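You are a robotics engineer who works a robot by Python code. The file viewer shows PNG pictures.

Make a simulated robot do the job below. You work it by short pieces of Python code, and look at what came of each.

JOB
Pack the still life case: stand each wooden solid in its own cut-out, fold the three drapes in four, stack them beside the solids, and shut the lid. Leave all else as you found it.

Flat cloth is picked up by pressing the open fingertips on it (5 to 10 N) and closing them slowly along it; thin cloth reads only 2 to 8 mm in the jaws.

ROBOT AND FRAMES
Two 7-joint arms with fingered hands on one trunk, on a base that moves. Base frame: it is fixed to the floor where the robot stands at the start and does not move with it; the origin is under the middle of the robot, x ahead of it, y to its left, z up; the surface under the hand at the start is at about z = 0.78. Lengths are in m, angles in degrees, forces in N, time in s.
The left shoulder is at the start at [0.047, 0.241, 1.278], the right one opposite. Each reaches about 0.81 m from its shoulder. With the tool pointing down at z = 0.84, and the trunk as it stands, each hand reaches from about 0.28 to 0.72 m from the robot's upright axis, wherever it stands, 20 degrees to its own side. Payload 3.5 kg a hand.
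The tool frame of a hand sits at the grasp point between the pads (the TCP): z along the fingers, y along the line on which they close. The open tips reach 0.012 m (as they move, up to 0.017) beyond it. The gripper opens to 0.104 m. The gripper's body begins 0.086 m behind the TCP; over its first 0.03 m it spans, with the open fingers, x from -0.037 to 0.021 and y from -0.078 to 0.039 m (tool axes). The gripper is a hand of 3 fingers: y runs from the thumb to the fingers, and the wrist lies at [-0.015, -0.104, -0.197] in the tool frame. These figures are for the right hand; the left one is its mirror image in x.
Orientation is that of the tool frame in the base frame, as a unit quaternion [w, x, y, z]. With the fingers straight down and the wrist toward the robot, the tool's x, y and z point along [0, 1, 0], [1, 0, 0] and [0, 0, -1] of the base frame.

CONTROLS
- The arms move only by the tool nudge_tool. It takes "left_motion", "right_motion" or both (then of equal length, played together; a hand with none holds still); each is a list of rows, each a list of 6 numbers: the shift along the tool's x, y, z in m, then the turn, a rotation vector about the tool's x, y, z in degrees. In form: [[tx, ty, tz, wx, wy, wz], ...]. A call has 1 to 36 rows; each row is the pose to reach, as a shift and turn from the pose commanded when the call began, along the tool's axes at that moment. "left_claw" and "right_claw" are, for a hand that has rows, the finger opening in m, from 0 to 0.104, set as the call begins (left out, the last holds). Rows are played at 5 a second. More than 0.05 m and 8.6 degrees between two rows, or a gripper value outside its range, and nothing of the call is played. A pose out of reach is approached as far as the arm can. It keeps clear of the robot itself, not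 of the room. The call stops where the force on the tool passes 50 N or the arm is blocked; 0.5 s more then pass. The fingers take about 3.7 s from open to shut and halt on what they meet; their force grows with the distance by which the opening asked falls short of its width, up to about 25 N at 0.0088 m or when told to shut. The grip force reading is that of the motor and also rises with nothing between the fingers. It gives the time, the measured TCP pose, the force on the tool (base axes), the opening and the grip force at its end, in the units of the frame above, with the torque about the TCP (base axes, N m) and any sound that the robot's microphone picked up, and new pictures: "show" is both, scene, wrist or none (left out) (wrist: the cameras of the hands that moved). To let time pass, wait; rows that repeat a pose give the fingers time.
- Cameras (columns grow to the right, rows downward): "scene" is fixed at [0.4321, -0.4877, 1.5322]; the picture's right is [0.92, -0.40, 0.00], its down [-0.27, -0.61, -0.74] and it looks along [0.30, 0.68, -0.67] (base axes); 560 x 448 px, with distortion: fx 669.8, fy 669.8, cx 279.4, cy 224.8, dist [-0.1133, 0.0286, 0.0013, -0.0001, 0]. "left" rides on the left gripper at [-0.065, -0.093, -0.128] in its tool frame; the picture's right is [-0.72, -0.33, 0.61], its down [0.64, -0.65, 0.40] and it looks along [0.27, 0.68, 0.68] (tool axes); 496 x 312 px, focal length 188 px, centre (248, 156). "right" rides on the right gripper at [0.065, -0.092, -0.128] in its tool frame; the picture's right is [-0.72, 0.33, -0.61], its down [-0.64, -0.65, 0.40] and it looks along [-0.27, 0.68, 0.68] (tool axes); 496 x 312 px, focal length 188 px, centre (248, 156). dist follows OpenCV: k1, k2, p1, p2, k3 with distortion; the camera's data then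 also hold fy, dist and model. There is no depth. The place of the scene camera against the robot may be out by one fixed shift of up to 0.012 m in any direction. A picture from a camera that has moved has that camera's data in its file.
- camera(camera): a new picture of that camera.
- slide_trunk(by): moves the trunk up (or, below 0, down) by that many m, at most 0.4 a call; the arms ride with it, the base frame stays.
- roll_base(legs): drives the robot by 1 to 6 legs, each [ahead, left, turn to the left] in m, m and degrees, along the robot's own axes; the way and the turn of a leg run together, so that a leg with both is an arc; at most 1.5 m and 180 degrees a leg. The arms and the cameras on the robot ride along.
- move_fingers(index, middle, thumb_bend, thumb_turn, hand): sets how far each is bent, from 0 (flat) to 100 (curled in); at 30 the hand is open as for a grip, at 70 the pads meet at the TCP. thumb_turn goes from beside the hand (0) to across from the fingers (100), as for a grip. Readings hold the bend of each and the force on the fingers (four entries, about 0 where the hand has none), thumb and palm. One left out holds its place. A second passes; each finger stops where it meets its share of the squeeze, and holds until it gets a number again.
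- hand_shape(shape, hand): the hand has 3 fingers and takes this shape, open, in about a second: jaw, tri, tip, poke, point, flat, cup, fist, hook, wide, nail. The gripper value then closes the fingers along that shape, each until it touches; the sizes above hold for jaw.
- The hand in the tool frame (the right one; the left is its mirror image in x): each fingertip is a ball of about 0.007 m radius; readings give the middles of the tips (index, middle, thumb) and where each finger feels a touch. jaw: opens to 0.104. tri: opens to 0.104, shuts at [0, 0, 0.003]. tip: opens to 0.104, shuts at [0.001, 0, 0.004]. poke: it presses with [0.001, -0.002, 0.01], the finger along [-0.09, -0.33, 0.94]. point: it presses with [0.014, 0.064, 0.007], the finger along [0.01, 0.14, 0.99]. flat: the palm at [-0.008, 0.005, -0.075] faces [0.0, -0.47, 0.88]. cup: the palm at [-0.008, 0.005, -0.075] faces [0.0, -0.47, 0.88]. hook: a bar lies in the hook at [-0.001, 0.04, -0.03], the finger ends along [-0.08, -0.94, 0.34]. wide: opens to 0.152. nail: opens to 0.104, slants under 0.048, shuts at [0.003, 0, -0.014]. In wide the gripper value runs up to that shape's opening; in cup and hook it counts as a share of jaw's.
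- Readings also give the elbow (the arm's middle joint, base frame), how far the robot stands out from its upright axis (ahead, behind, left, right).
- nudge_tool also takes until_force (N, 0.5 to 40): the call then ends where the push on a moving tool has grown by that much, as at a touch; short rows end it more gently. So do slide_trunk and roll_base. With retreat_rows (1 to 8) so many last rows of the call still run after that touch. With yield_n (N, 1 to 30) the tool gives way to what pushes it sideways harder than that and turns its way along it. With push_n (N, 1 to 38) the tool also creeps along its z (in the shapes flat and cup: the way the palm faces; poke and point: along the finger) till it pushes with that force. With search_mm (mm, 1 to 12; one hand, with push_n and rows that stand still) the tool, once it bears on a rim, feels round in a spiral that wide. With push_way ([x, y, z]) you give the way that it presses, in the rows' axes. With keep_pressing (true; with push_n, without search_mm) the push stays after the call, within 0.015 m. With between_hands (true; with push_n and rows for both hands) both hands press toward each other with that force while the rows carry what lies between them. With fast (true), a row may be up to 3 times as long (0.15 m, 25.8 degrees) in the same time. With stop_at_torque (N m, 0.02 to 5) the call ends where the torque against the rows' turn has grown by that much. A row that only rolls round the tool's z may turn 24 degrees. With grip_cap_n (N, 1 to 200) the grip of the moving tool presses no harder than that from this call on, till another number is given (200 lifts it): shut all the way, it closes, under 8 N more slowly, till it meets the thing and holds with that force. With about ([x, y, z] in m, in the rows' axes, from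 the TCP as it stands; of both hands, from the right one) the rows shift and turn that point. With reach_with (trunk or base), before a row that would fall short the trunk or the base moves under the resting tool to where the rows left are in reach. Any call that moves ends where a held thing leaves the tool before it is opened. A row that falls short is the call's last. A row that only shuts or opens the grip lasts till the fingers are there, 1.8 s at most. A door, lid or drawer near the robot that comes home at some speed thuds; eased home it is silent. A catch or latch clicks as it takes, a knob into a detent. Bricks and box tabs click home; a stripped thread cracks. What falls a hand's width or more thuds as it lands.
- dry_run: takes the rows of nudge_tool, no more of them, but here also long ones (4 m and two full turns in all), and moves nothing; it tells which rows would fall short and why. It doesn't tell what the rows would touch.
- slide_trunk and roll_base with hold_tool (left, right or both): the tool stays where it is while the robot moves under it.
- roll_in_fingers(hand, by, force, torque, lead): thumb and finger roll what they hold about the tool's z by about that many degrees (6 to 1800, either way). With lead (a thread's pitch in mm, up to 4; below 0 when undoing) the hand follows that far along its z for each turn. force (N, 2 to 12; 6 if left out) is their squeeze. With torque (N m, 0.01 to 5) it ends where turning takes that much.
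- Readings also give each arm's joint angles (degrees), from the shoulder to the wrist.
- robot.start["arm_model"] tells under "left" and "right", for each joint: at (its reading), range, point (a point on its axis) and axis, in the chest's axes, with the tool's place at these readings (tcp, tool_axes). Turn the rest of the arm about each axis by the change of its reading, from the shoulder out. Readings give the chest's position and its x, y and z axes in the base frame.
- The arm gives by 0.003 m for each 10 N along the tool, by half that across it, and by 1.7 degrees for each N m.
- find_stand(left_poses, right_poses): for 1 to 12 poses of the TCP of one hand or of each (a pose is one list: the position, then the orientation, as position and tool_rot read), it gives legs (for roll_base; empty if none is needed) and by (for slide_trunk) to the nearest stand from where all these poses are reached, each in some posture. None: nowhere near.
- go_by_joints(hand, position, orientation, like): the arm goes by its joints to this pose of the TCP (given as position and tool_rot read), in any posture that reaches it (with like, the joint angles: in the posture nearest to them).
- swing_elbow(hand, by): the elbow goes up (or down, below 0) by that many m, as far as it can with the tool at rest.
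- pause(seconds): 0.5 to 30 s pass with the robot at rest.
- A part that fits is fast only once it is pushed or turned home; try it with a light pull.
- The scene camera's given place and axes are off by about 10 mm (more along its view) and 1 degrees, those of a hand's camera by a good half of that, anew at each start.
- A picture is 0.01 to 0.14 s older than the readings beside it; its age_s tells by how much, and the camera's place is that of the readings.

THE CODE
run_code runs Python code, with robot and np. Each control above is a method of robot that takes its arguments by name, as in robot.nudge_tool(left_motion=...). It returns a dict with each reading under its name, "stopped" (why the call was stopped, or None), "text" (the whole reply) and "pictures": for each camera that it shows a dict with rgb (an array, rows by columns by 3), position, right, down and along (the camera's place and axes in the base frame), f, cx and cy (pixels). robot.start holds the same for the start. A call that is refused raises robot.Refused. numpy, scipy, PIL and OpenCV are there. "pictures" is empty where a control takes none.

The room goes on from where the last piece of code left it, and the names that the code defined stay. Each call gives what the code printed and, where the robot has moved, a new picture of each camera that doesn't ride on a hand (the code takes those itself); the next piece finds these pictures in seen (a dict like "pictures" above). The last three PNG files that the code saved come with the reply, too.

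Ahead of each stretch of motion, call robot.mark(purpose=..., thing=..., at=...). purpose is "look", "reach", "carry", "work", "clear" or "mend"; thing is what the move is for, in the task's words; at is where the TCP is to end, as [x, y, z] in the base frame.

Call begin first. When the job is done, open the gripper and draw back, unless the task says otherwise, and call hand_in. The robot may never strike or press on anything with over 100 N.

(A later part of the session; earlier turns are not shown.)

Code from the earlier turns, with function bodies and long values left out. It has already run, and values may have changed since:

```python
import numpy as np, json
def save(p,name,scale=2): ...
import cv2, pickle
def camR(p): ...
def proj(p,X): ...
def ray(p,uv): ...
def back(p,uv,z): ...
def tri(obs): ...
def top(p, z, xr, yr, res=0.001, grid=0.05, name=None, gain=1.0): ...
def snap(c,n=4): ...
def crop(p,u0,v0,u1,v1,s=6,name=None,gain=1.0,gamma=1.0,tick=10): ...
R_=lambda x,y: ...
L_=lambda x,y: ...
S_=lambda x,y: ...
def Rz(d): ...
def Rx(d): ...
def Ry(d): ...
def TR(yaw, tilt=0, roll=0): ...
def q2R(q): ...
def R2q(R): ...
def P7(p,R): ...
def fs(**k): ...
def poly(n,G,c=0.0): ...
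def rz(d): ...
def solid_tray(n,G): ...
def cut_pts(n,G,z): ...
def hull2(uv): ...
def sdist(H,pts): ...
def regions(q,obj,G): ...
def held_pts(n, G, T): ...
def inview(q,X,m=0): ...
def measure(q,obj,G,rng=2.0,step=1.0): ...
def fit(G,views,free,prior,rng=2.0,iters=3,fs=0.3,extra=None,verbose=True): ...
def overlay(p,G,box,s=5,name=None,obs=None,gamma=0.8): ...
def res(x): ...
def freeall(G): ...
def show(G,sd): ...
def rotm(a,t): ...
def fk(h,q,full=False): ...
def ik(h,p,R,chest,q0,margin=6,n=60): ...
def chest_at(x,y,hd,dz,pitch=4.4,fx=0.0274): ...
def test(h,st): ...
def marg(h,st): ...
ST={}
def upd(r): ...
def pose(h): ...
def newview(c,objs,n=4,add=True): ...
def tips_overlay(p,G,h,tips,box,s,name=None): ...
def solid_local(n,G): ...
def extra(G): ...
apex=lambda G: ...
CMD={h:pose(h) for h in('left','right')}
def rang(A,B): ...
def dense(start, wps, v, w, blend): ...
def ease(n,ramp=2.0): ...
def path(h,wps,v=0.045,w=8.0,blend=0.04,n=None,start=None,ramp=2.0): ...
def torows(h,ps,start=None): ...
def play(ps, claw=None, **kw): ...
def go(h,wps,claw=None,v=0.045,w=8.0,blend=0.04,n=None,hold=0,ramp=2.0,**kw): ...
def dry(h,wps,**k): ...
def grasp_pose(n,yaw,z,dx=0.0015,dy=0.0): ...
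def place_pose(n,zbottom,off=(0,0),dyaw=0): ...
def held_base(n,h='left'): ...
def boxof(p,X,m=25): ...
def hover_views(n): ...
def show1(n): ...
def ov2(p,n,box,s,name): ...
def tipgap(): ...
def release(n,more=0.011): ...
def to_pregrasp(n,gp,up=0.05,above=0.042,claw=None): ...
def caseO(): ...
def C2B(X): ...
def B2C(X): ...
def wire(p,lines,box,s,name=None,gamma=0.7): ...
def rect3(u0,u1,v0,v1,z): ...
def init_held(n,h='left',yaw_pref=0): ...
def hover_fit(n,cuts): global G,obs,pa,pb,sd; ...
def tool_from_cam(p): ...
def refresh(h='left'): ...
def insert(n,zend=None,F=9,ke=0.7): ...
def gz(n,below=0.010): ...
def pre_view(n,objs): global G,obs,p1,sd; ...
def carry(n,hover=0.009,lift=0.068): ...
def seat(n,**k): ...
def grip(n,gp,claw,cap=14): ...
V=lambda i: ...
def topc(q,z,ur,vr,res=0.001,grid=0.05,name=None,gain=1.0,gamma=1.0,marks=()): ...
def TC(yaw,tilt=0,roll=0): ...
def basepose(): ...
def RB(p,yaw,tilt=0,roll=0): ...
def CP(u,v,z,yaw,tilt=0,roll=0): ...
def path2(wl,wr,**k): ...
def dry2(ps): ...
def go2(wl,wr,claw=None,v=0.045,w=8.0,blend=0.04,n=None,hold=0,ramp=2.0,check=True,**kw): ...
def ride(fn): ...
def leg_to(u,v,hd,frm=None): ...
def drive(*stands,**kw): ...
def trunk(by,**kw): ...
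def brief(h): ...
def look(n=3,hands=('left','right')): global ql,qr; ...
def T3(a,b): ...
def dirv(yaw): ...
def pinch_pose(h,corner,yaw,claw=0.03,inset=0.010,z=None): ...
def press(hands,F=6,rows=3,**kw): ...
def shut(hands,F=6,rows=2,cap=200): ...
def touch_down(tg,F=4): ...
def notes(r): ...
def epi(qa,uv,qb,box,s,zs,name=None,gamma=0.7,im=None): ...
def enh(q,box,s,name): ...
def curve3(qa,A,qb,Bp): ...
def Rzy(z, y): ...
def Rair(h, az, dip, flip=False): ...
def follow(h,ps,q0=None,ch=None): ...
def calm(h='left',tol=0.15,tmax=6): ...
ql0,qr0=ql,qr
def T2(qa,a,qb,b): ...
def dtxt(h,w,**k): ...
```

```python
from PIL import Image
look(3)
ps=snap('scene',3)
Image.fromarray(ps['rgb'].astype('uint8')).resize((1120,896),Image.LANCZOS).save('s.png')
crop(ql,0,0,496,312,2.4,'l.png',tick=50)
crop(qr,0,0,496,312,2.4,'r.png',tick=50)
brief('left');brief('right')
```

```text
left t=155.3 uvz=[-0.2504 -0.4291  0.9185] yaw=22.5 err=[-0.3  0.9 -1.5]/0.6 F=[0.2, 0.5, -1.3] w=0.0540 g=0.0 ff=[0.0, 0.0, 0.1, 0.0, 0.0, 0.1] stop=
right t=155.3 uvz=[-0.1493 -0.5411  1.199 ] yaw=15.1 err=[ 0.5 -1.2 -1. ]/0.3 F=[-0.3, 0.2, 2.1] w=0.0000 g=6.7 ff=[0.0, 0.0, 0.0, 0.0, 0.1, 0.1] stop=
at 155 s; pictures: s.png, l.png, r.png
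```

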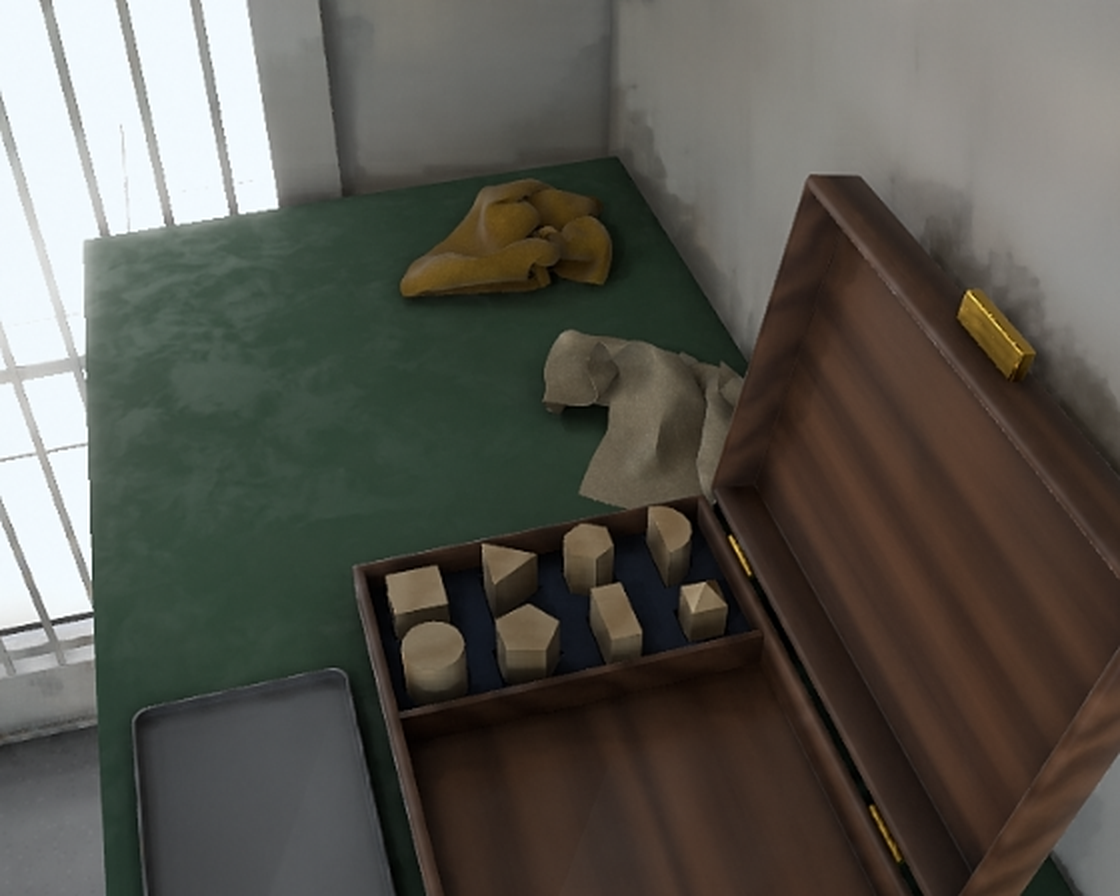

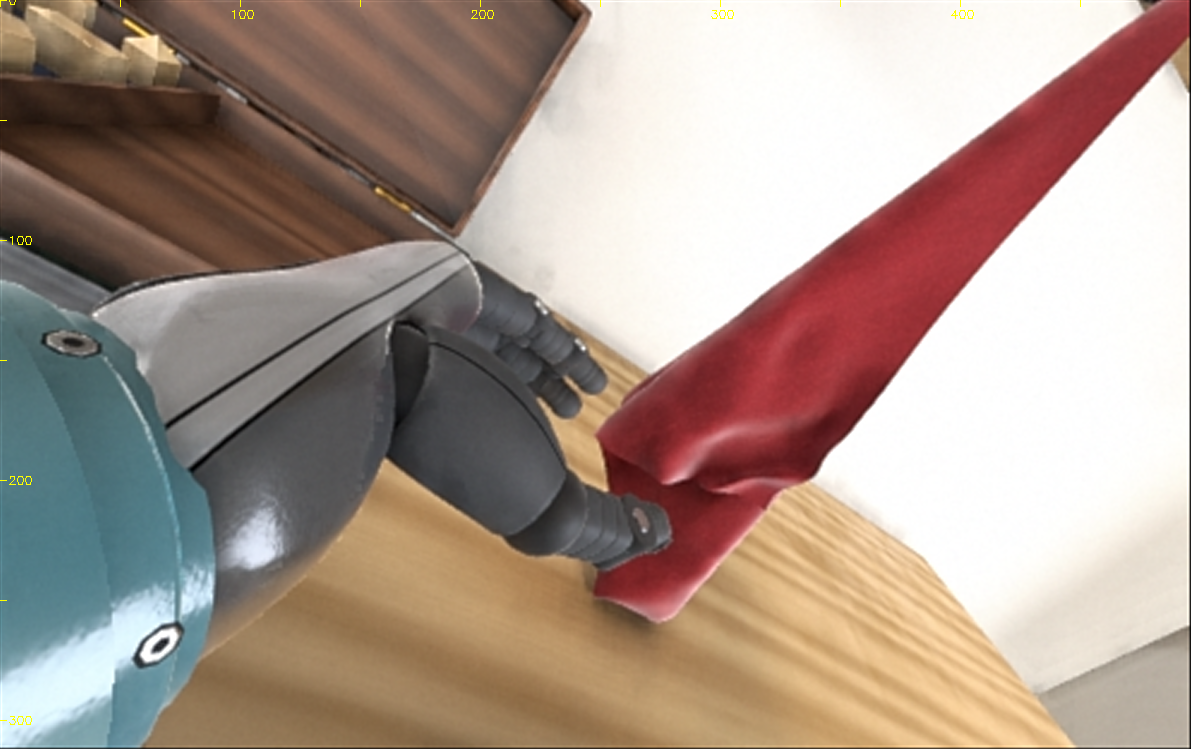

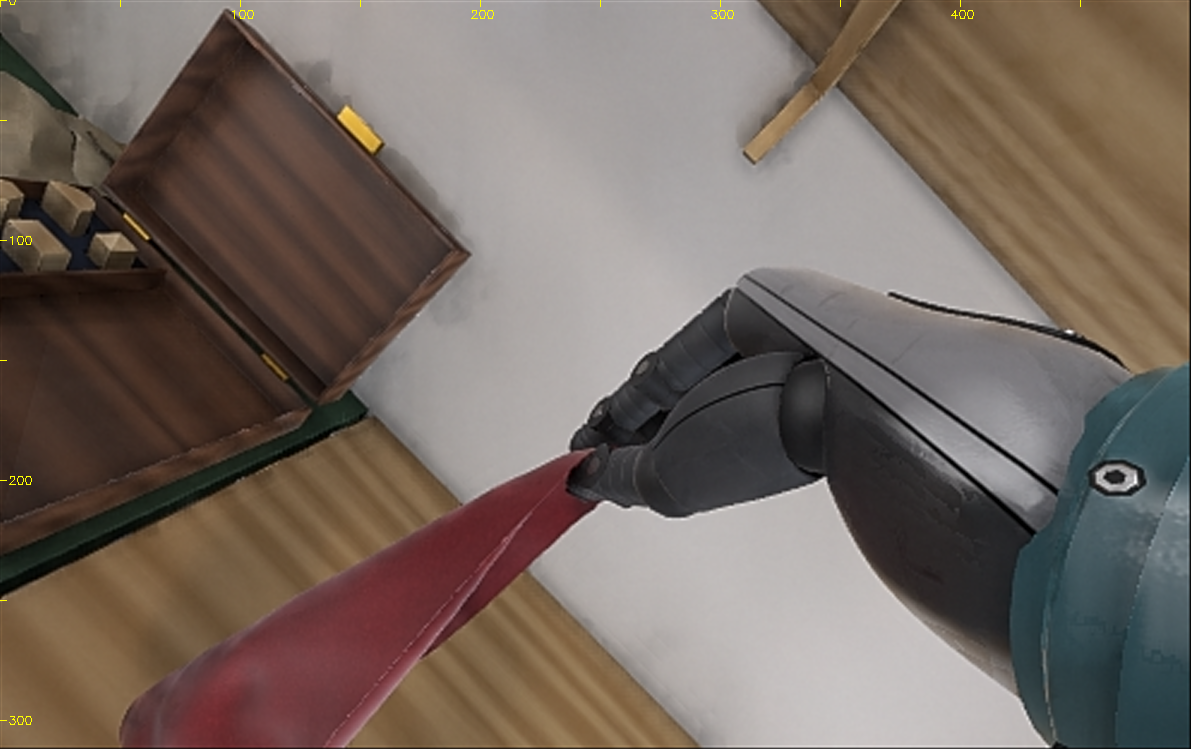

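```python
def backu(q,uv,u):
    a=B2C(back(q,uv,q['position'][2]-0.1)); o=B2C(np.array(q['position'])); d=a-o
    return (o+d*(u-o[0])/d[0]).round(3)
for uv in [(312,65),(316,0),(420,112)]: print(uv,backu(qr,uv,0.26))
print(ST['left_joint angles'],ST['right_joint angles'],ST['left_elbow'] if 'left_elbow' in ST else [k for k in ST])
for u in(-0.12,-0.08):
  for v in (-0.5,-0.56):
    for yaw in (-55,-70,-85):
        print(u,v,yaw,[dtxt('right',[CP(u,v,1.19,yaw,t,r)])[:30] for t,r in((25,0),(25,25),(0,25),(0,45))])
```

```text
(312, 65) [ 0.26  -0.468  1.383]
(316, 0) [ 0.26  -0.363  1.485]
(420, 112) [ 0.26  -0.743  1.486]
[-17.3, 32.0, -12.8, 137.4, 15.9, -18.7, 89.2] [116.8, 21.3, -71.3, 115.1, -125.7, 92.2, -105.2] [-0.017, 0.044, 0.913]
-0.12 -0.5 -55 ['(row 10: joint 2, 6 at its end', 'OK', 'OK', 'OK']
-0.12 -0.5 -70 ['(row 10: joint 2, 6 at its end', 'OK', 'OK', 'OK']
-0.12 -0.5 -85 ['(row 11: joint 2, 6 at its end', '(row 12: joint 2, 6 at its end', 'OK', 'OK']
-0.12 -0.56 -55 ['OK', 'OK', 'OK', 'OK']
-0.12 -0.56 -70 ['(row 12: joint 2, 6 at its end', 'OK', 'OK', 'OK']
-0.12 -0.56 -85 ['(row 12: joint 2, 6 at its end', 'OK', 'OK', 'OK']
-0.08 -0.5 -55 ['(row 10: joint 2, 6 at its end', 'OK', 'OK', 'OK']
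-0.08 -0.5 -70 ['(row 10: joint 2, 6 at its end', 'OK', 'OK', 'OK']
-0.08 -0.5 -85 ['(row 10: joint 2, 6 at its end', '(row 12: joint 2, 6 at its end', '(row 15: joint 2, 6 at its end', 'OK']
-0.08 -0.56 -55 ['OK', 'OK', 'OK', 'OK']
-0.08 -0.56 -70 ['(row 12: joint 2, 6 at its end', 'OK', 'OK', 'OK']
-0.08 -0.56 -85 ['(row 12: joint 2, 6 at its end', 'OK', 'OK', 'OK']
at 155 s; pictures: scene
```

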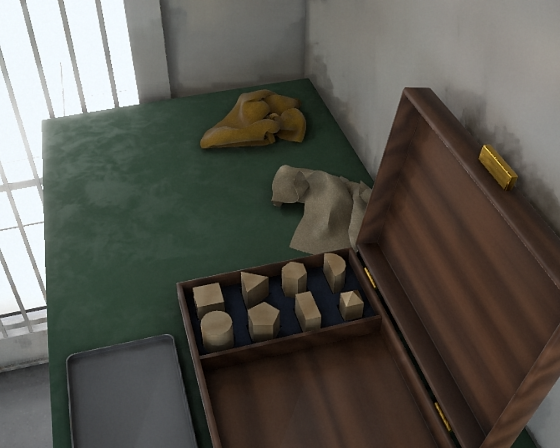

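```python
for u,v in((-0.15,-0.6),(-0.15,-0.7),(-0.2,-0.7),(-0.1,-0.75)):
    for yaw in (-100,-115,-130):
        print(u,v,yaw,[dtxt('right',[CP(u,v,1.19,yaw,t,r)])[:28] for t,r in((0,30),(0,55),(-20,40),(-25,65))])
for u,v in((-0.17,-0.58),(-0.17,-0.68),(-0.12,-0.72)):
    for az in(-20,-35,-50):
        print('L',u,v,az,[dtxt('left',[(C2B([u,v,0.9]),Rair('left',az,d))])[:28] for d in(10,25,40)])
print(ST['left_elbow'],ST['right_elbow'])
```

```text
-0.15 -0.6 -100 ['OK', 'OK', 'OK', 'OK']
-0.15 -0.6 -115 ['OK', 'OK', 'OK', 'OK']
-0.15 -0.6 -130 ['(row 18: joint 2, 6 at its e', '(row 18: joint 2, 6 at its e', 'OK', 'OK']
-0.15 -0.7 -100 ['OK', 'OK', 'OK', 'OK']
-0.15 -0.7 -115 ['OK', 'OK', 'OK', 'OK']
-0.15 -0.7 -130 ['OK', 'OK', 'OK', 'OK']
-0.2 -0.7 -100 ['OK', 'OK', 'OK', 'OK']
-0.2 -0.7 -115 ['OK', 'OK', 'OK', 'OK']
-0.2 -0.7 -130 ['OK', 'OK', 'OK', 'OK']
-0.1 -0.75 -100 ['OK', 'OK', 'OK', 'OK']
-0.1 -0.75 -115 ['OK', 'OK', 'OK', 'OK']
-0.1 -0.75 -130 ['OK', 'OK', 'OK', 'OK']
L -0.17 -0.58 -20 ['(row 8: the arm would meet t', 'OK', 'OK']
L -0.17 -0.58 -35 ['OK', 'OK', 'OK']
L -0.17 -0.58 -50 ['OK', 'OK', 'OK']
L -0.17 -0.68 -20 ['(row 7: the arm would meet t', '(row 7: the arm would meet t', '(row 8: the arm would meet t']
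L -0.17 -0.68 -35 ['(row 7: the arm would meet t', '(row 8: the arm would meet t', 'OK']
L -0.17 -0.68 -50 ['OK', 'OK', 'OK']
L -0.12 -0.72 -20 ['(row 7: the arm would meet t', '(row 8: the arm would meet t', '(row 8: the arm would meet t']
L -0.12 -0.72 -35 ['(row 9: the arm would meet t', '(row 10: the arm would meet ', 'OK']
L -0.12 -0.72 -50 ['OK', 'OK', 'OK']
[-0.017, 0.044, 0.913] [0.249, -0.719, 1.251]
at 155 s; pictures: scene
```

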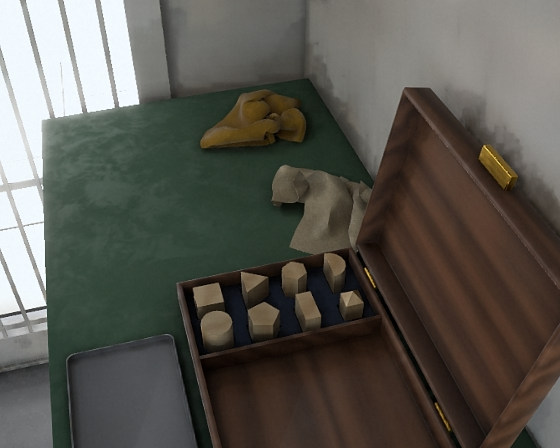

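```python
w=[CP(-0.16,-0.575,1.22,-20,15,20),CP(-0.19,-0.64,1.22,-110,-15,45)+(0.02,),CP(-0.175,-0.63,1.18,-120,-20,50)+(0.02,),CP(-0.125,-0.60,1.17,-120,-20,50)]
R=w[-1][1]; print('z',B2C(C2B([0,0,0])+R[:,2]).round(2),'wrist',B2C(w[-1][0]+R@np.array([-0.015,-0.104,-0.197])).round(3))
print(dtxt('right',w),len(path('right',w,v=0.025)))
robot.mark(purpose='carry',thing='red drape',at=w[-1][0].tolist())
go('right',w,v=0.025)
calm('right'); look(3)
crop(ql,0,0,496,312,2.4,'l.png',tick=50)
crop(qr,0,0,496,312,2.4,'r.png',tick=50)
```

```text
z [ 0.77 -0.19 -0.6 ] wrist [-0.235 -0.469  1.314]
OK 23
right t=160.3 uvz=[-0.1244 -0.6006  1.1686] yaw=-120.1 err=[ 0.5 -0.7 -1.4]/0.5 F=[-2.0, -0.3, 3.6] w=0.0000 g=7.4 ff=[0.0, 0.1, 0.1, 0.0, 0.0, 0.0] stop=
at 163 s; pictures: scene, l.png, r.png
```

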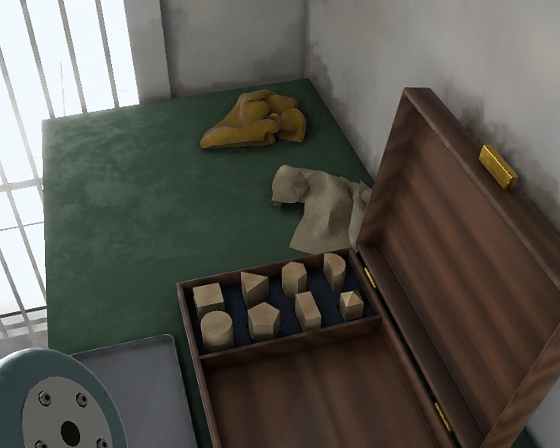

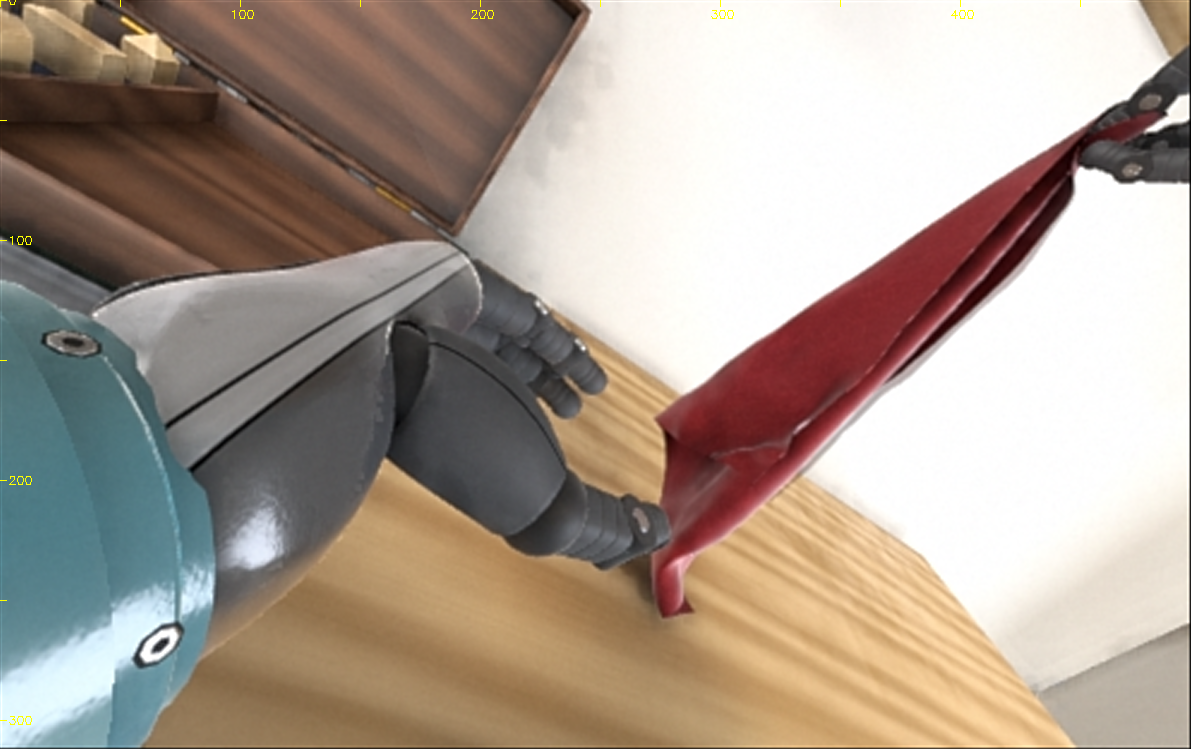

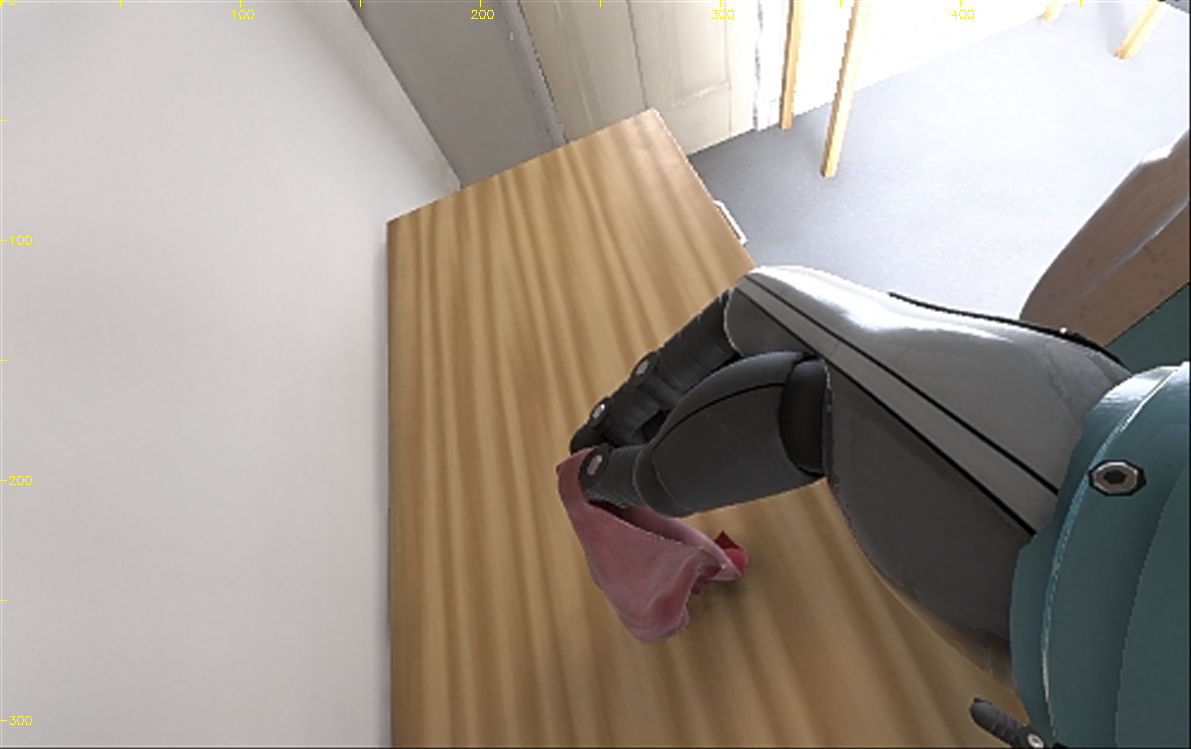

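```python
look(8)
crop(ql,260,130,390,265,8,'l.png',gamma=0.7)
crop(qr,225,180,325,275,10,'r.png',gamma=0.8)
```

```text
at 163 s; pictures: l.png, r.png
```

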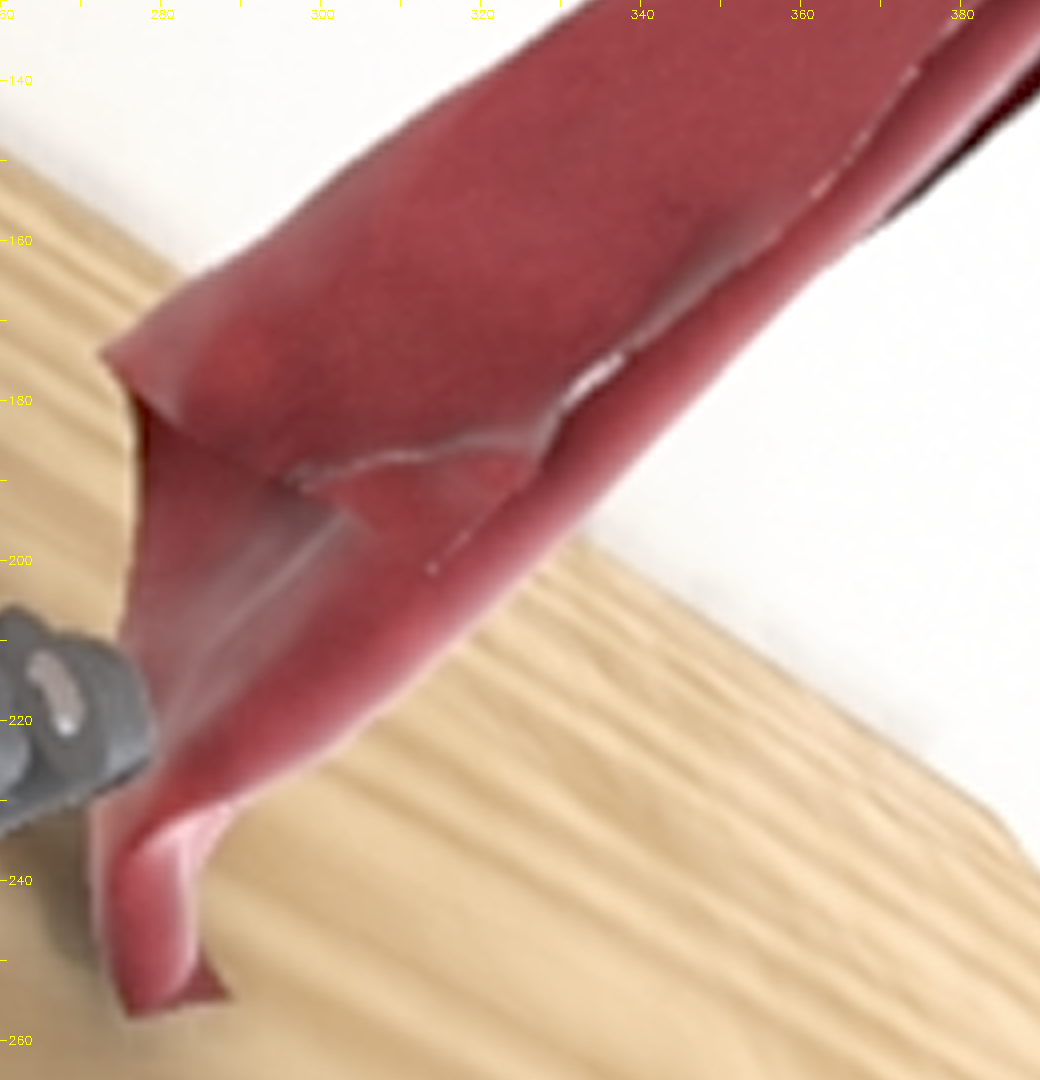

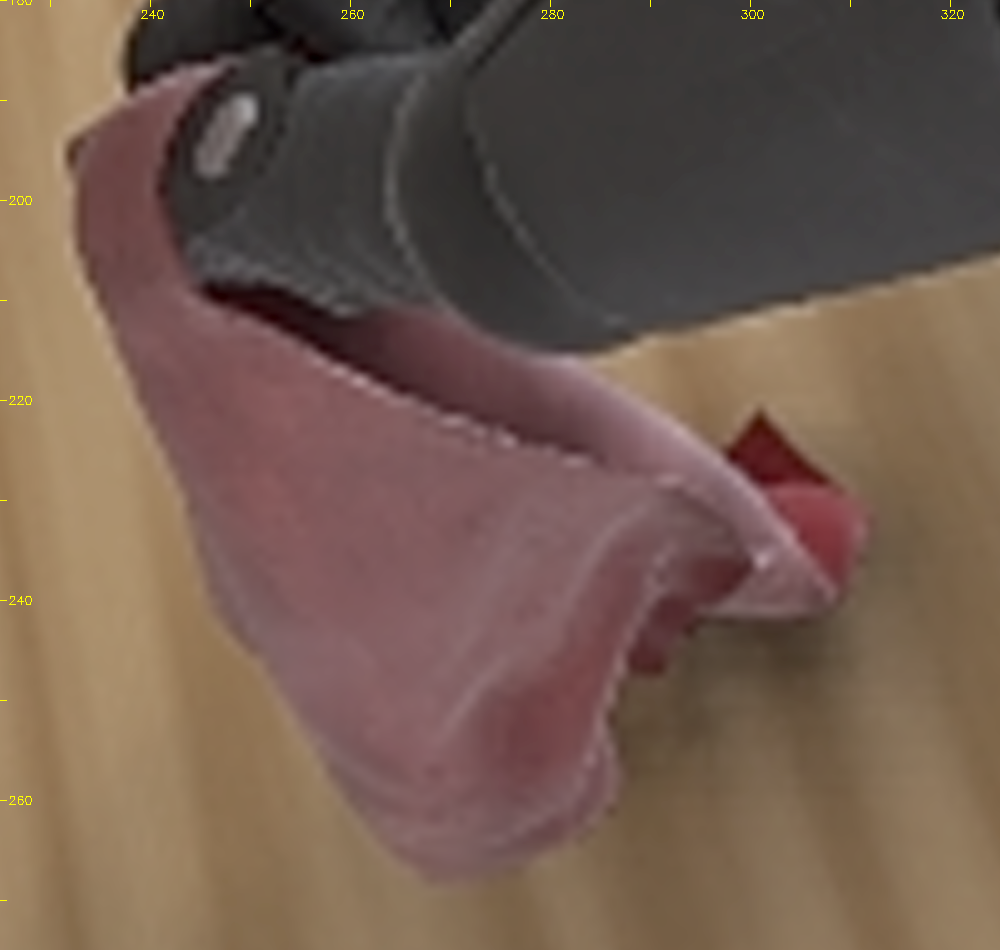

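```python
for a,b in [((314,201),(290.5,247.5)),((314,201),(301,236)),((327.5,188),(301,236)),((334,177),(292,229)),((272.5,174),(269,268)),((289,254.5),(301,221)),((296,190),(285,252)),((296,190),(284,258))]:
    print(a,b,T3(a,b))
o=crop(qr,225,180,325,275,10,None,gamma=0.8)
cols=[(0,255,0),(0,255,255),(255,255,0),(0,0,255),(255,255,255),(255,0,255)]
for uv,c in zip([(314,201),(327.5,188),(334,177),(296,190),(272.5,174),(362,154)],cols):
    d=ray(ql,np.array(uv,float)); ts=np.arange(0.2,0.45,0.01); X=np.array(ql['position'])+ts[:,None]*d/np.linalg.norm(d); p=proj(qr,X)
    for x,xx in zip(p,X): 
        cv2.circle(o,(int((x[0]-225)*10),int((x[1]-180)*10)),2,c,-1)
Image.fromarray(o).save('r.png')
```

```text
(314, 201) (290.5, 247.5) (array([-0.1426, -0.5749,  0.8938]), array([-7.2, -7.6,  3.1, -7.8]))
(314, 201) (301, 236) (array([-0.1607, -0.5781,  0.8975]), array([-0.8, -0.8,  0.3, -0.8]))
(327.5, 188) (301, 236) (array([-0.1604, -0.5753,  0.9286]), array([-1.1, -1. ,  0.4, -1.1]))
(334, 177) (292, 229) (array([-0.1461, -0.5864,  0.9452]), array([ 1.2,  0.9, -0.4,  1.1]))
(272.5, 174) (269, 268) (array([-0.0708, -0.5407,  0.8586]), array([-0.2, -0.2,  0.1, -0.3]))
(289, 254.5) (301, 221) (array([-0.1767, -0.6234,  0.785 ]), array([-0.2, -0.2,  0.1, -0.2]))
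(296, 190) (285, 252) (array([-0.1203, -0.5639,  0.8802]), array([-2.5, -2.6,  0.9, -3.1]))
(296, 190) (284, 258) (array([-0.1182, -0.5583,  0.8812]), array([-4.6, -5.1,  1.9, -6. ]))
at 163 s; pictures: r.png
```

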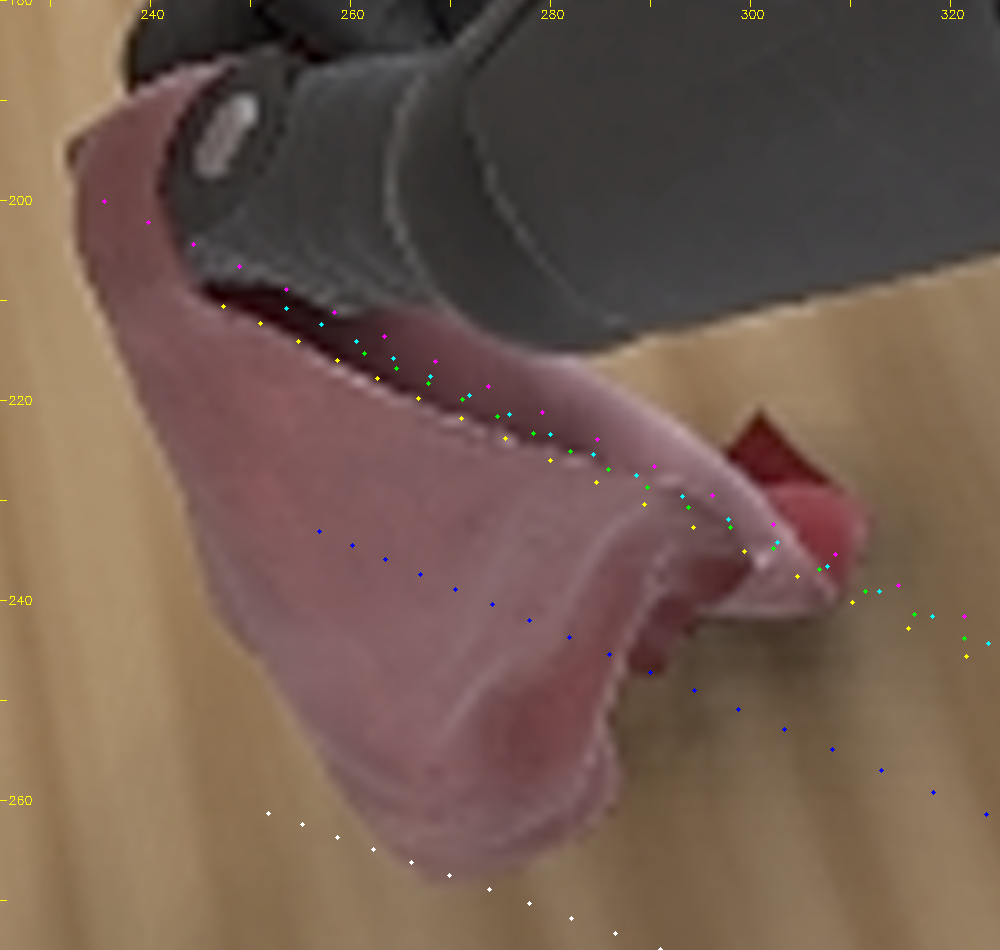

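```python
qL0,qR0=ql,qr
wr=[CP(-0.14,-0.62,1.225,-130,-20,42)]
wl=[(C2B([-0.24,-0.53,0.975]),Rair('left',-42,20))]
robot.mark(purpose='reach',thing='red drape',at=wl[-1][0].tolist())
go2(wl,wr,v=0.025)
calm('right'); robot.pause(seconds=1.0); refresh(); look(6)
crop(ql,0,0,496,312,2.4,'l.png',tick=50,gamma=0.8)
crop(qr,200,160,400,312,6,'r.png',gamma=0.8)
```

```text
left hand would fall short: row 4, 5, 6, 7 (row 4: joint 4 at its end (1 is at the shoulder); short by 0.023 m and 6.0 degrees; the last pose is in reach with the trunk moved by 0.1 m; with reach_with the robot looks for a place from which the rows are in reach)
left fingertips at the last pose, as now bent (base frame): [[0.381, -0.373, 0.978], [0.378, -0.368, 0.962], [0.326, -0.416, 0.972]]
right fingertips at the last pose, as now bent (base frame): [[0.441, -0.503, 1.224], [0.437, -0.489, 1.214], [0.447, -0.491, 1.224]]
Traceback (most recent call last):
  File "code81", line 5, in <module>
    go2(wl,wr,v=0.025)
    ~~~^^^^^^^^^^^^^^^
  File "code48", line 17, in go2
    if check and not dry2(ps): raise Exception('out of reach')
                               ^^^^^^^^^^^^^^^^^^^^^^^^^^^^^^^
Exception: out of reach
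at 163 s; pictures: scene
```

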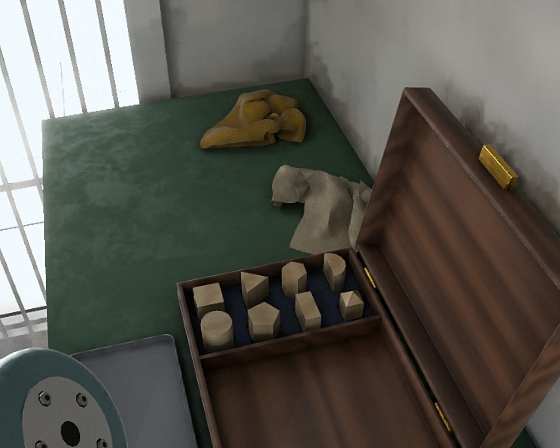

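```python
wr=[CP(-0.075,-0.62,1.225,-130,-20,45)]
wl=[(C2B([-0.18,-0.53,0.965]),Rair('left',-42,22))]
ok=dry2(path2(wl,wr,v=0.025)); print(ok)
if ok:
    robot.mark(purpose='reach',thing='red drape',at=wl[-1][0].tolist())
    go2(wl,wr,v=0.025)
    calm('right'); look(6)
    crop(ql,0,0,496,312,2.4,'l.png',tick=50,gamma=0.8)
    crop(qr,200,160,400,312,6,'r.png',gamma=0.8)
```

```text
True
left t=166.1 uvz=[-0.1808 -0.5295  0.9643] yaw=48.1 err=[-0.7  0.6 -0.7]/0.3 F=[0.3, 0.9, -0.7] w=0.0540 g=0.1 ff=[0.0, 0.0, 0.1, 0.1, 0.0, 0.1] stop=
right t=166.1 uvz=[-0.0743 -0.6211  1.2244] yaw=-129.9 err=[ 0.5 -1.2 -0.6]/0.4 F=[-1.5, -0.4, 3.3] w=0.0000 g=6.6 ff=[0.0, 0.0, 0.1, 0.0, 0.0, 0.0] stop=
at 167 s; pictures: scene, l.png, r.png
```

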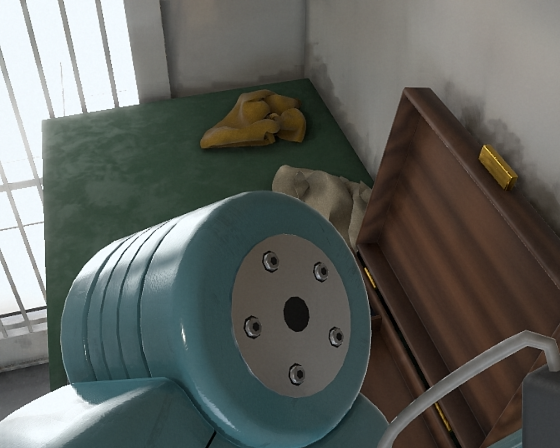

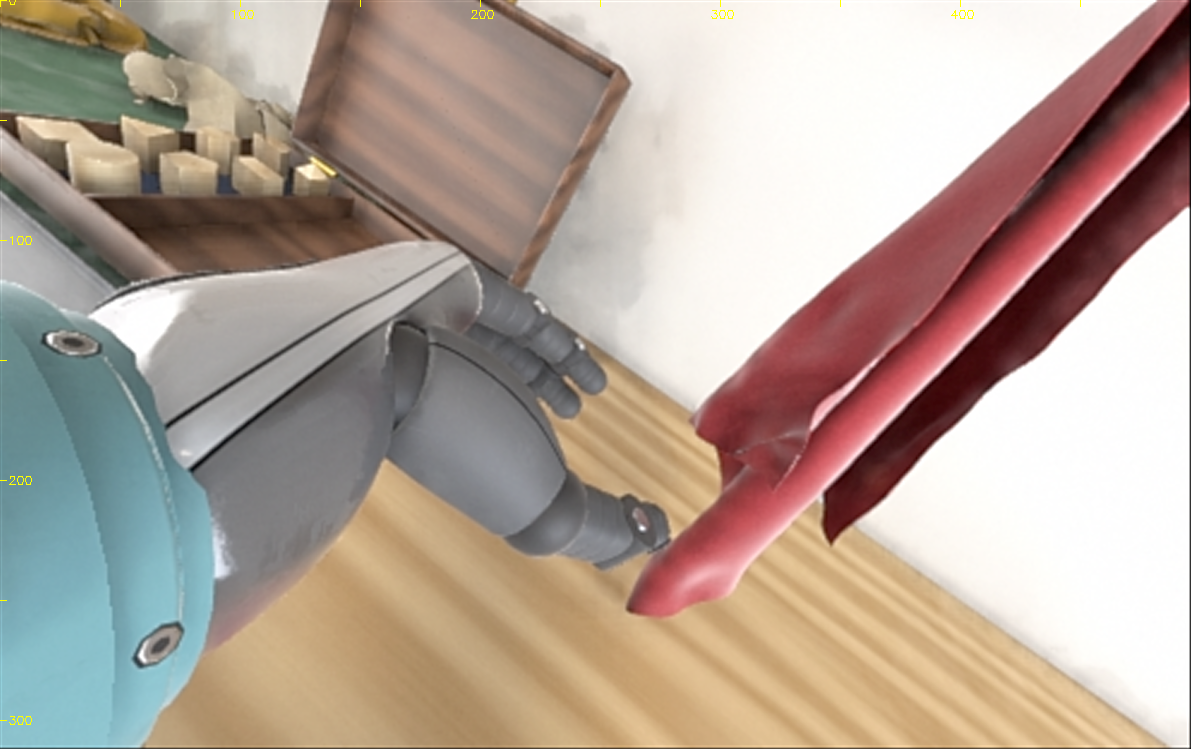

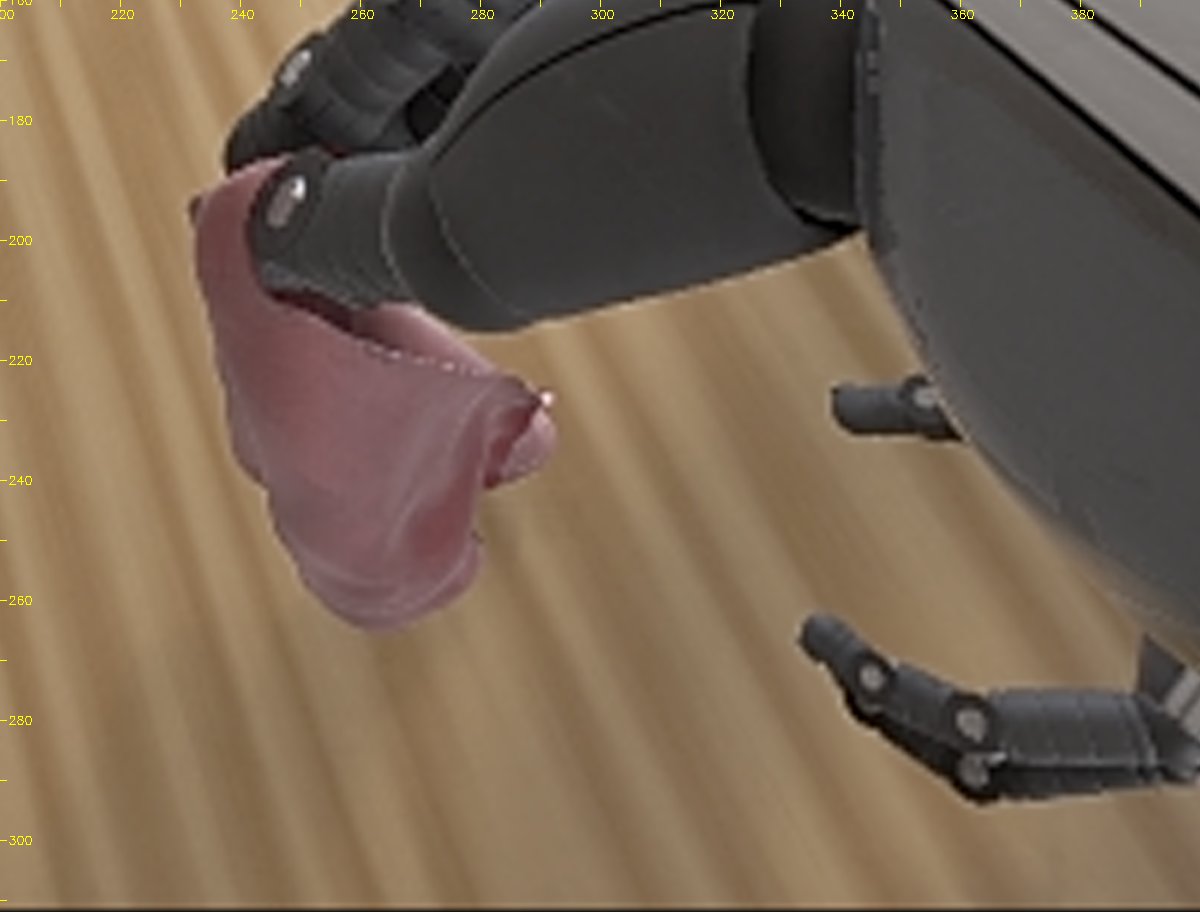

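```python
crop(ql,255,60,455,265,5.5,'l.png',gamma=0.55)
print('cam',B2C(np.array(ql['position'])).round(3))
print('A',T3((322,203),(291,226.5)))
print('far fold',T3((288,176),(263,265)))
Bp=pose('right')[0]
d=ray(ql,np.array((346,227.))); d/=np.linalg.norm(d)
for t in np.arange(0.2,0.36,0.02):
    X=np.array(ql['position'])+t*d; print(round(t,2),B2C(X).round(3),np.linalg.norm(X-Bp).round(3),proj(qr,X).round(),proj(qL0,X+CP(-0.125,-0.60,1.17,0)[0]-Bp).round())
```

```text
cam [-0.32  -0.538  1.068]
A (array([-0.1133, -0.6053,  0.9542]), array([-1.6, -1.1, -0.2, -1. ]))
far fold (array([-0.0204, -0.5643,  0.9081]), array([-0.6, -0.4, -0.2, -0.6]))
0.2 [-0.163 -0.62   0.976] 0.264 [309. 207.] [349. 223.]
0.22 [-0.147 -0.628  0.967] 0.268 [300. 208.] [342. 220.]
0.24 [-0.132 -0.636  0.957] 0.274 [291. 208.] [336. 218.]
0.26 [-0.116 -0.644  0.948] 0.28 [283. 209.] [331. 216.]
0.28 [-0.1   -0.653  0.939] 0.288 [275. 209.] [327. 214.]
0.3 [-0.084 -0.661  0.93 ] 0.298 [268. 210.] [323. 212.]
0.32 [-0.069 -0.669  0.92 ] 0.308 [261. 211.] [319. 211.]
0.34 [-0.053 -0.677  0.911] 0.319 [255. 211.] [316. 209.]
at 167 s; pictures: l.png
```

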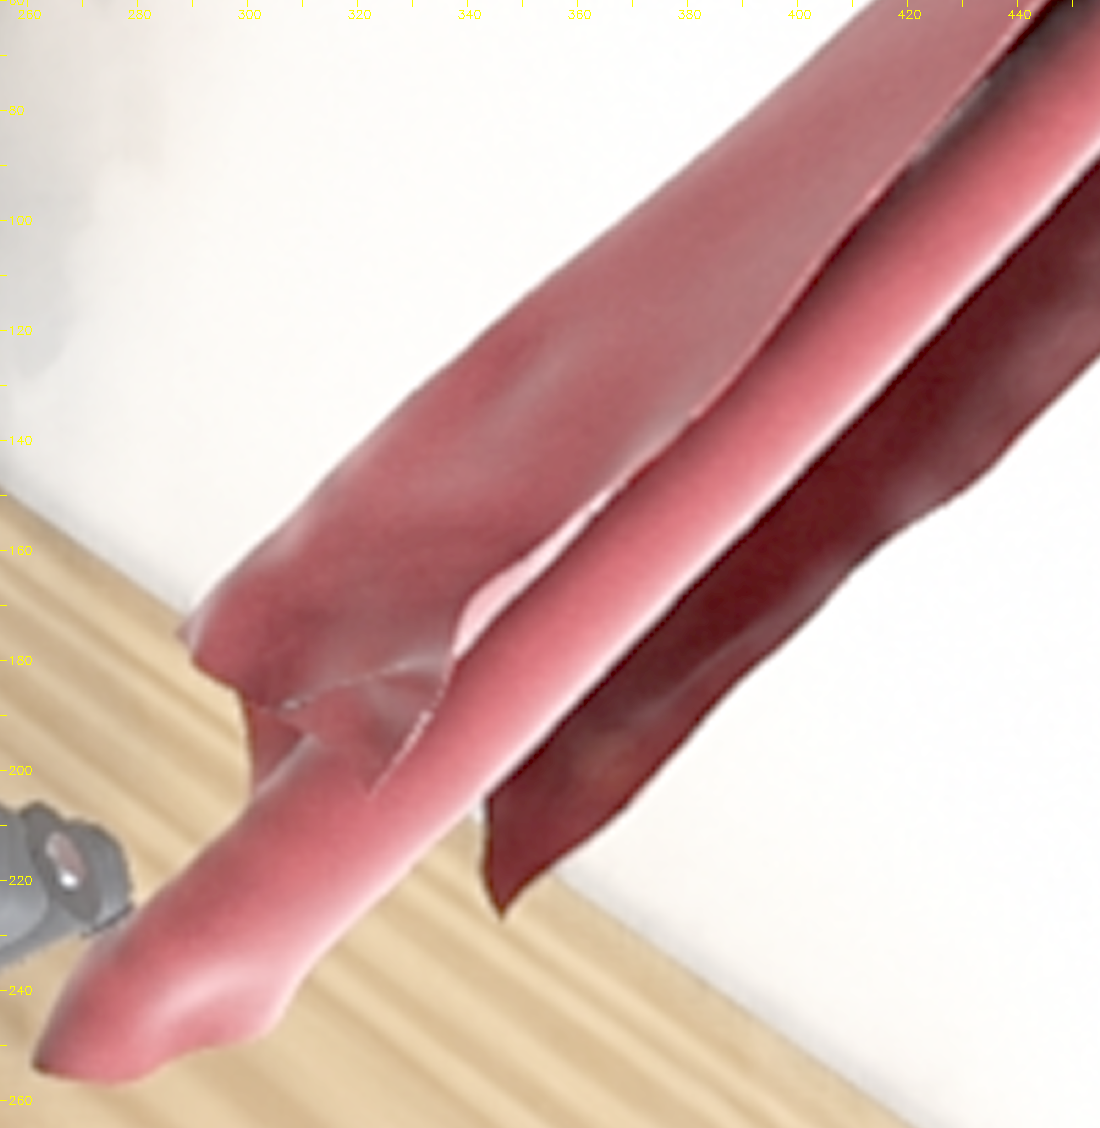

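```python
R0r=CMD['right'][1]
print(ST['right_joint angles'],ST['left_joint angles'])
for u,v in((-0.075,-0.5),(-0.075,-0.56),(-0.075,-0.62),(-0.075,-0.72),(-0.15,-0.72),(-0.1,-0.82)):
    print('R',u,v,[dtxt('right',[(C2B([u,v,1.225]),Rz(a)@R0r)])[:26] for a in(0,-20,-40,-60)])
for u,v in((-0.1,-0.52),(-0.1,-0.58),(-0.1,-0.64),(-0.1,-0.73),(-0.13,-0.82)):
    for d in(20,35,50):
        print('L',u,v,d,[dtxt('left',[(C2B([u,v,0.965]),Rair('left',az,d))])[:20] for az in(15,0,-15,-30,-45)])
```

```text
[141.0, -15.8, -122.8, 42.1, -71.6, 115.0, 10.2] [21.5, 10.0, -53.6, 132.8, -39.1, -82.1, 120.1]
R -0.075 -0.5 ['(row 2: joint 2, 6 at its ', '(row 2: joint 2, 6 at its ', '(row 2: joint 2, 6 at its ', '(row 2: joint 2, 6 at its ']
R -0.075 -0.56 ['(row 2: joint 2, 6 at its ', '(row 2: joint 2, 6 at its ', '(row 2: joint 2, 6 at its ', '(row 2: joint 2, 6 at its ']
R -0.075 -0.62 ['OK', '(row 3: joint 2, 6 at its ', '(row 3: joint 2, 6 at its ', '(row 3: joint 2, 6 at its ']
R -0.075 -0.72 ['OK', 'OK', '(row 3: joint 2, 3, 6 at i', '(row 3: joint 2, 3, 6 at i']
R -0.15 -0.72 ['OK', 'OK', '(row 4: joint 3, 6 at its ', '(row 3: joint 2, 3, 6 at i']
R -0.1 -0.82 ['OK', 'OK', '(row 5: joint 3, 6 at its ', '(row 4: joint 3, 6 at its ']
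L -0.1 -0.52 20 ['(row 9: the arm woul', 'OK', 'OK', 'OK', 'OK']
L -0.1 -0.52 35 ['(row 7: the arm woul', 'OK', 'OK', 'OK', 'OK']
L -0.1 -0.52 50 ['(row 6: the arm woul', '(row 7: the arm woul', 'OK', 'OK', 'OK']
L -0.1 -0.58 20 ['(row 7: the arm woul', 'OK', 'OK', 'OK', 'OK']
L -0.1 -0.58 35 ['(row 6: the arm woul', '(row 7: the arm woul', 'OK', 'OK', 'OK']
L -0.1 -0.58 50 ['(row 6: the arm woul', '(row 6: the arm woul', '(row 7: the arm woul', 'OK', 'OK']
L -0.1 -0.64 20 ['(row 7: the arm woul', '(row 7: the arm woul', 'OK', 'OK', 'OK']
L -0.1 -0.64 35 ['(row 6: the arm woul', '(row 6: the arm woul', 'OK', 'OK', 'OK']
L -0.1 -0.64 50 ['(row 5: the arm woul', '(row 5: the arm woul', '(row 6: the arm woul', 'OK', 'OK']
L -0.1 -0.73 20 ['(row 6: the arm woul', '(row 6: joint 2, 6 a', '(row 6: joint 2 at i', 'OK', 'OK']
L -0.1 -0.73 35 ['(row 5: the arm woul', '(row 5: joint 2, 6 a', '(row 6: joint 2, 6 a', '(row 7: joint 2 at i', 'OK']
L -0.1 -0.73 50 ['(row 5: the arm woul', '(row 5: the arm woul', '(row 5: joint 2, 6 a', '(row 6: joint 2 at i', 'OK']
L -0.13 -0.82 20 ['(row 5: the arm woul', '(row 5: joint 2, 6 a', '(row 6: joint 2, 6, ', '(row 7: joint 2 at i', '(row 8: joint 2 at i']
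L -0.13 -0.82 35 ['(row 5: the arm woul', '(row 5: the arm woul', '(row 6: joint 2, 6 a', '(row 7: joint 2 at i', '(row 8: joint 2 at i']
L -0.13 -0.82 50 ['(row 5: the arm woul', '(row 5: the arm woul', '(row 6: joint 2, 6 a', '(row 6: joint 2 at i', '(row 7: joint 2 at i']
at 167 s; pictures: scene
```

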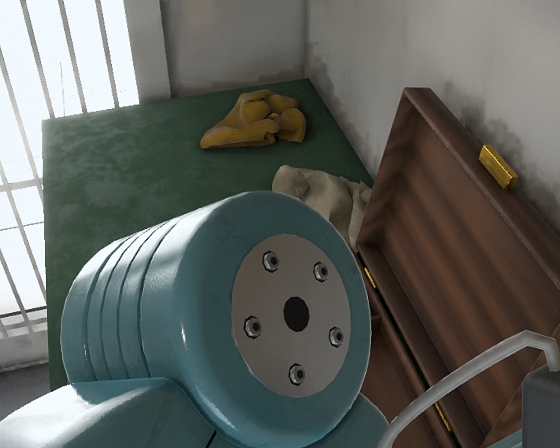

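```python
qL1,qR1=ql,qr
for az,d in((-12,18),(-15,20),(-18,20)):
    wl=[(C2B([-0.158,-0.64,0.98]),Rair('left',az,d))]
    t=dtxt('left',wl,v=0.03); print(az,d,t)
    if t=='OK': break
if t=='OK':
    robot.mark(purpose='reach',thing='red drape',at=wl[-1][0].tolist())
    go('left',wl,claw=0.04,v=0.03)
    calm('left'); look(6)
    crop(ql,0,0,496,312,2.4,'l.png',tick=50,gamma=0.7)
    crop(qr,200,160,400,312,6,'r.png',gamma=0.8)
```

```text
-12 18 (row 6: the arm would meet the robot's body; short by 0.009 m and 2.0 degrees; no clear po
-15 20 OK
left t=168.7 uvz=[-0.1591 -0.6363  0.9787] yaw=74.6 err=[-0.6  3.8 -1.3]/0.6 F=[0.6, 2.0, -0.8] w=0.0406 g=0.1 ff=[0.0, 0.1, 0.1, 0.0, 0.0, 0.0] stop=
at 169 s; pictures: scene, l.png, r.png
```

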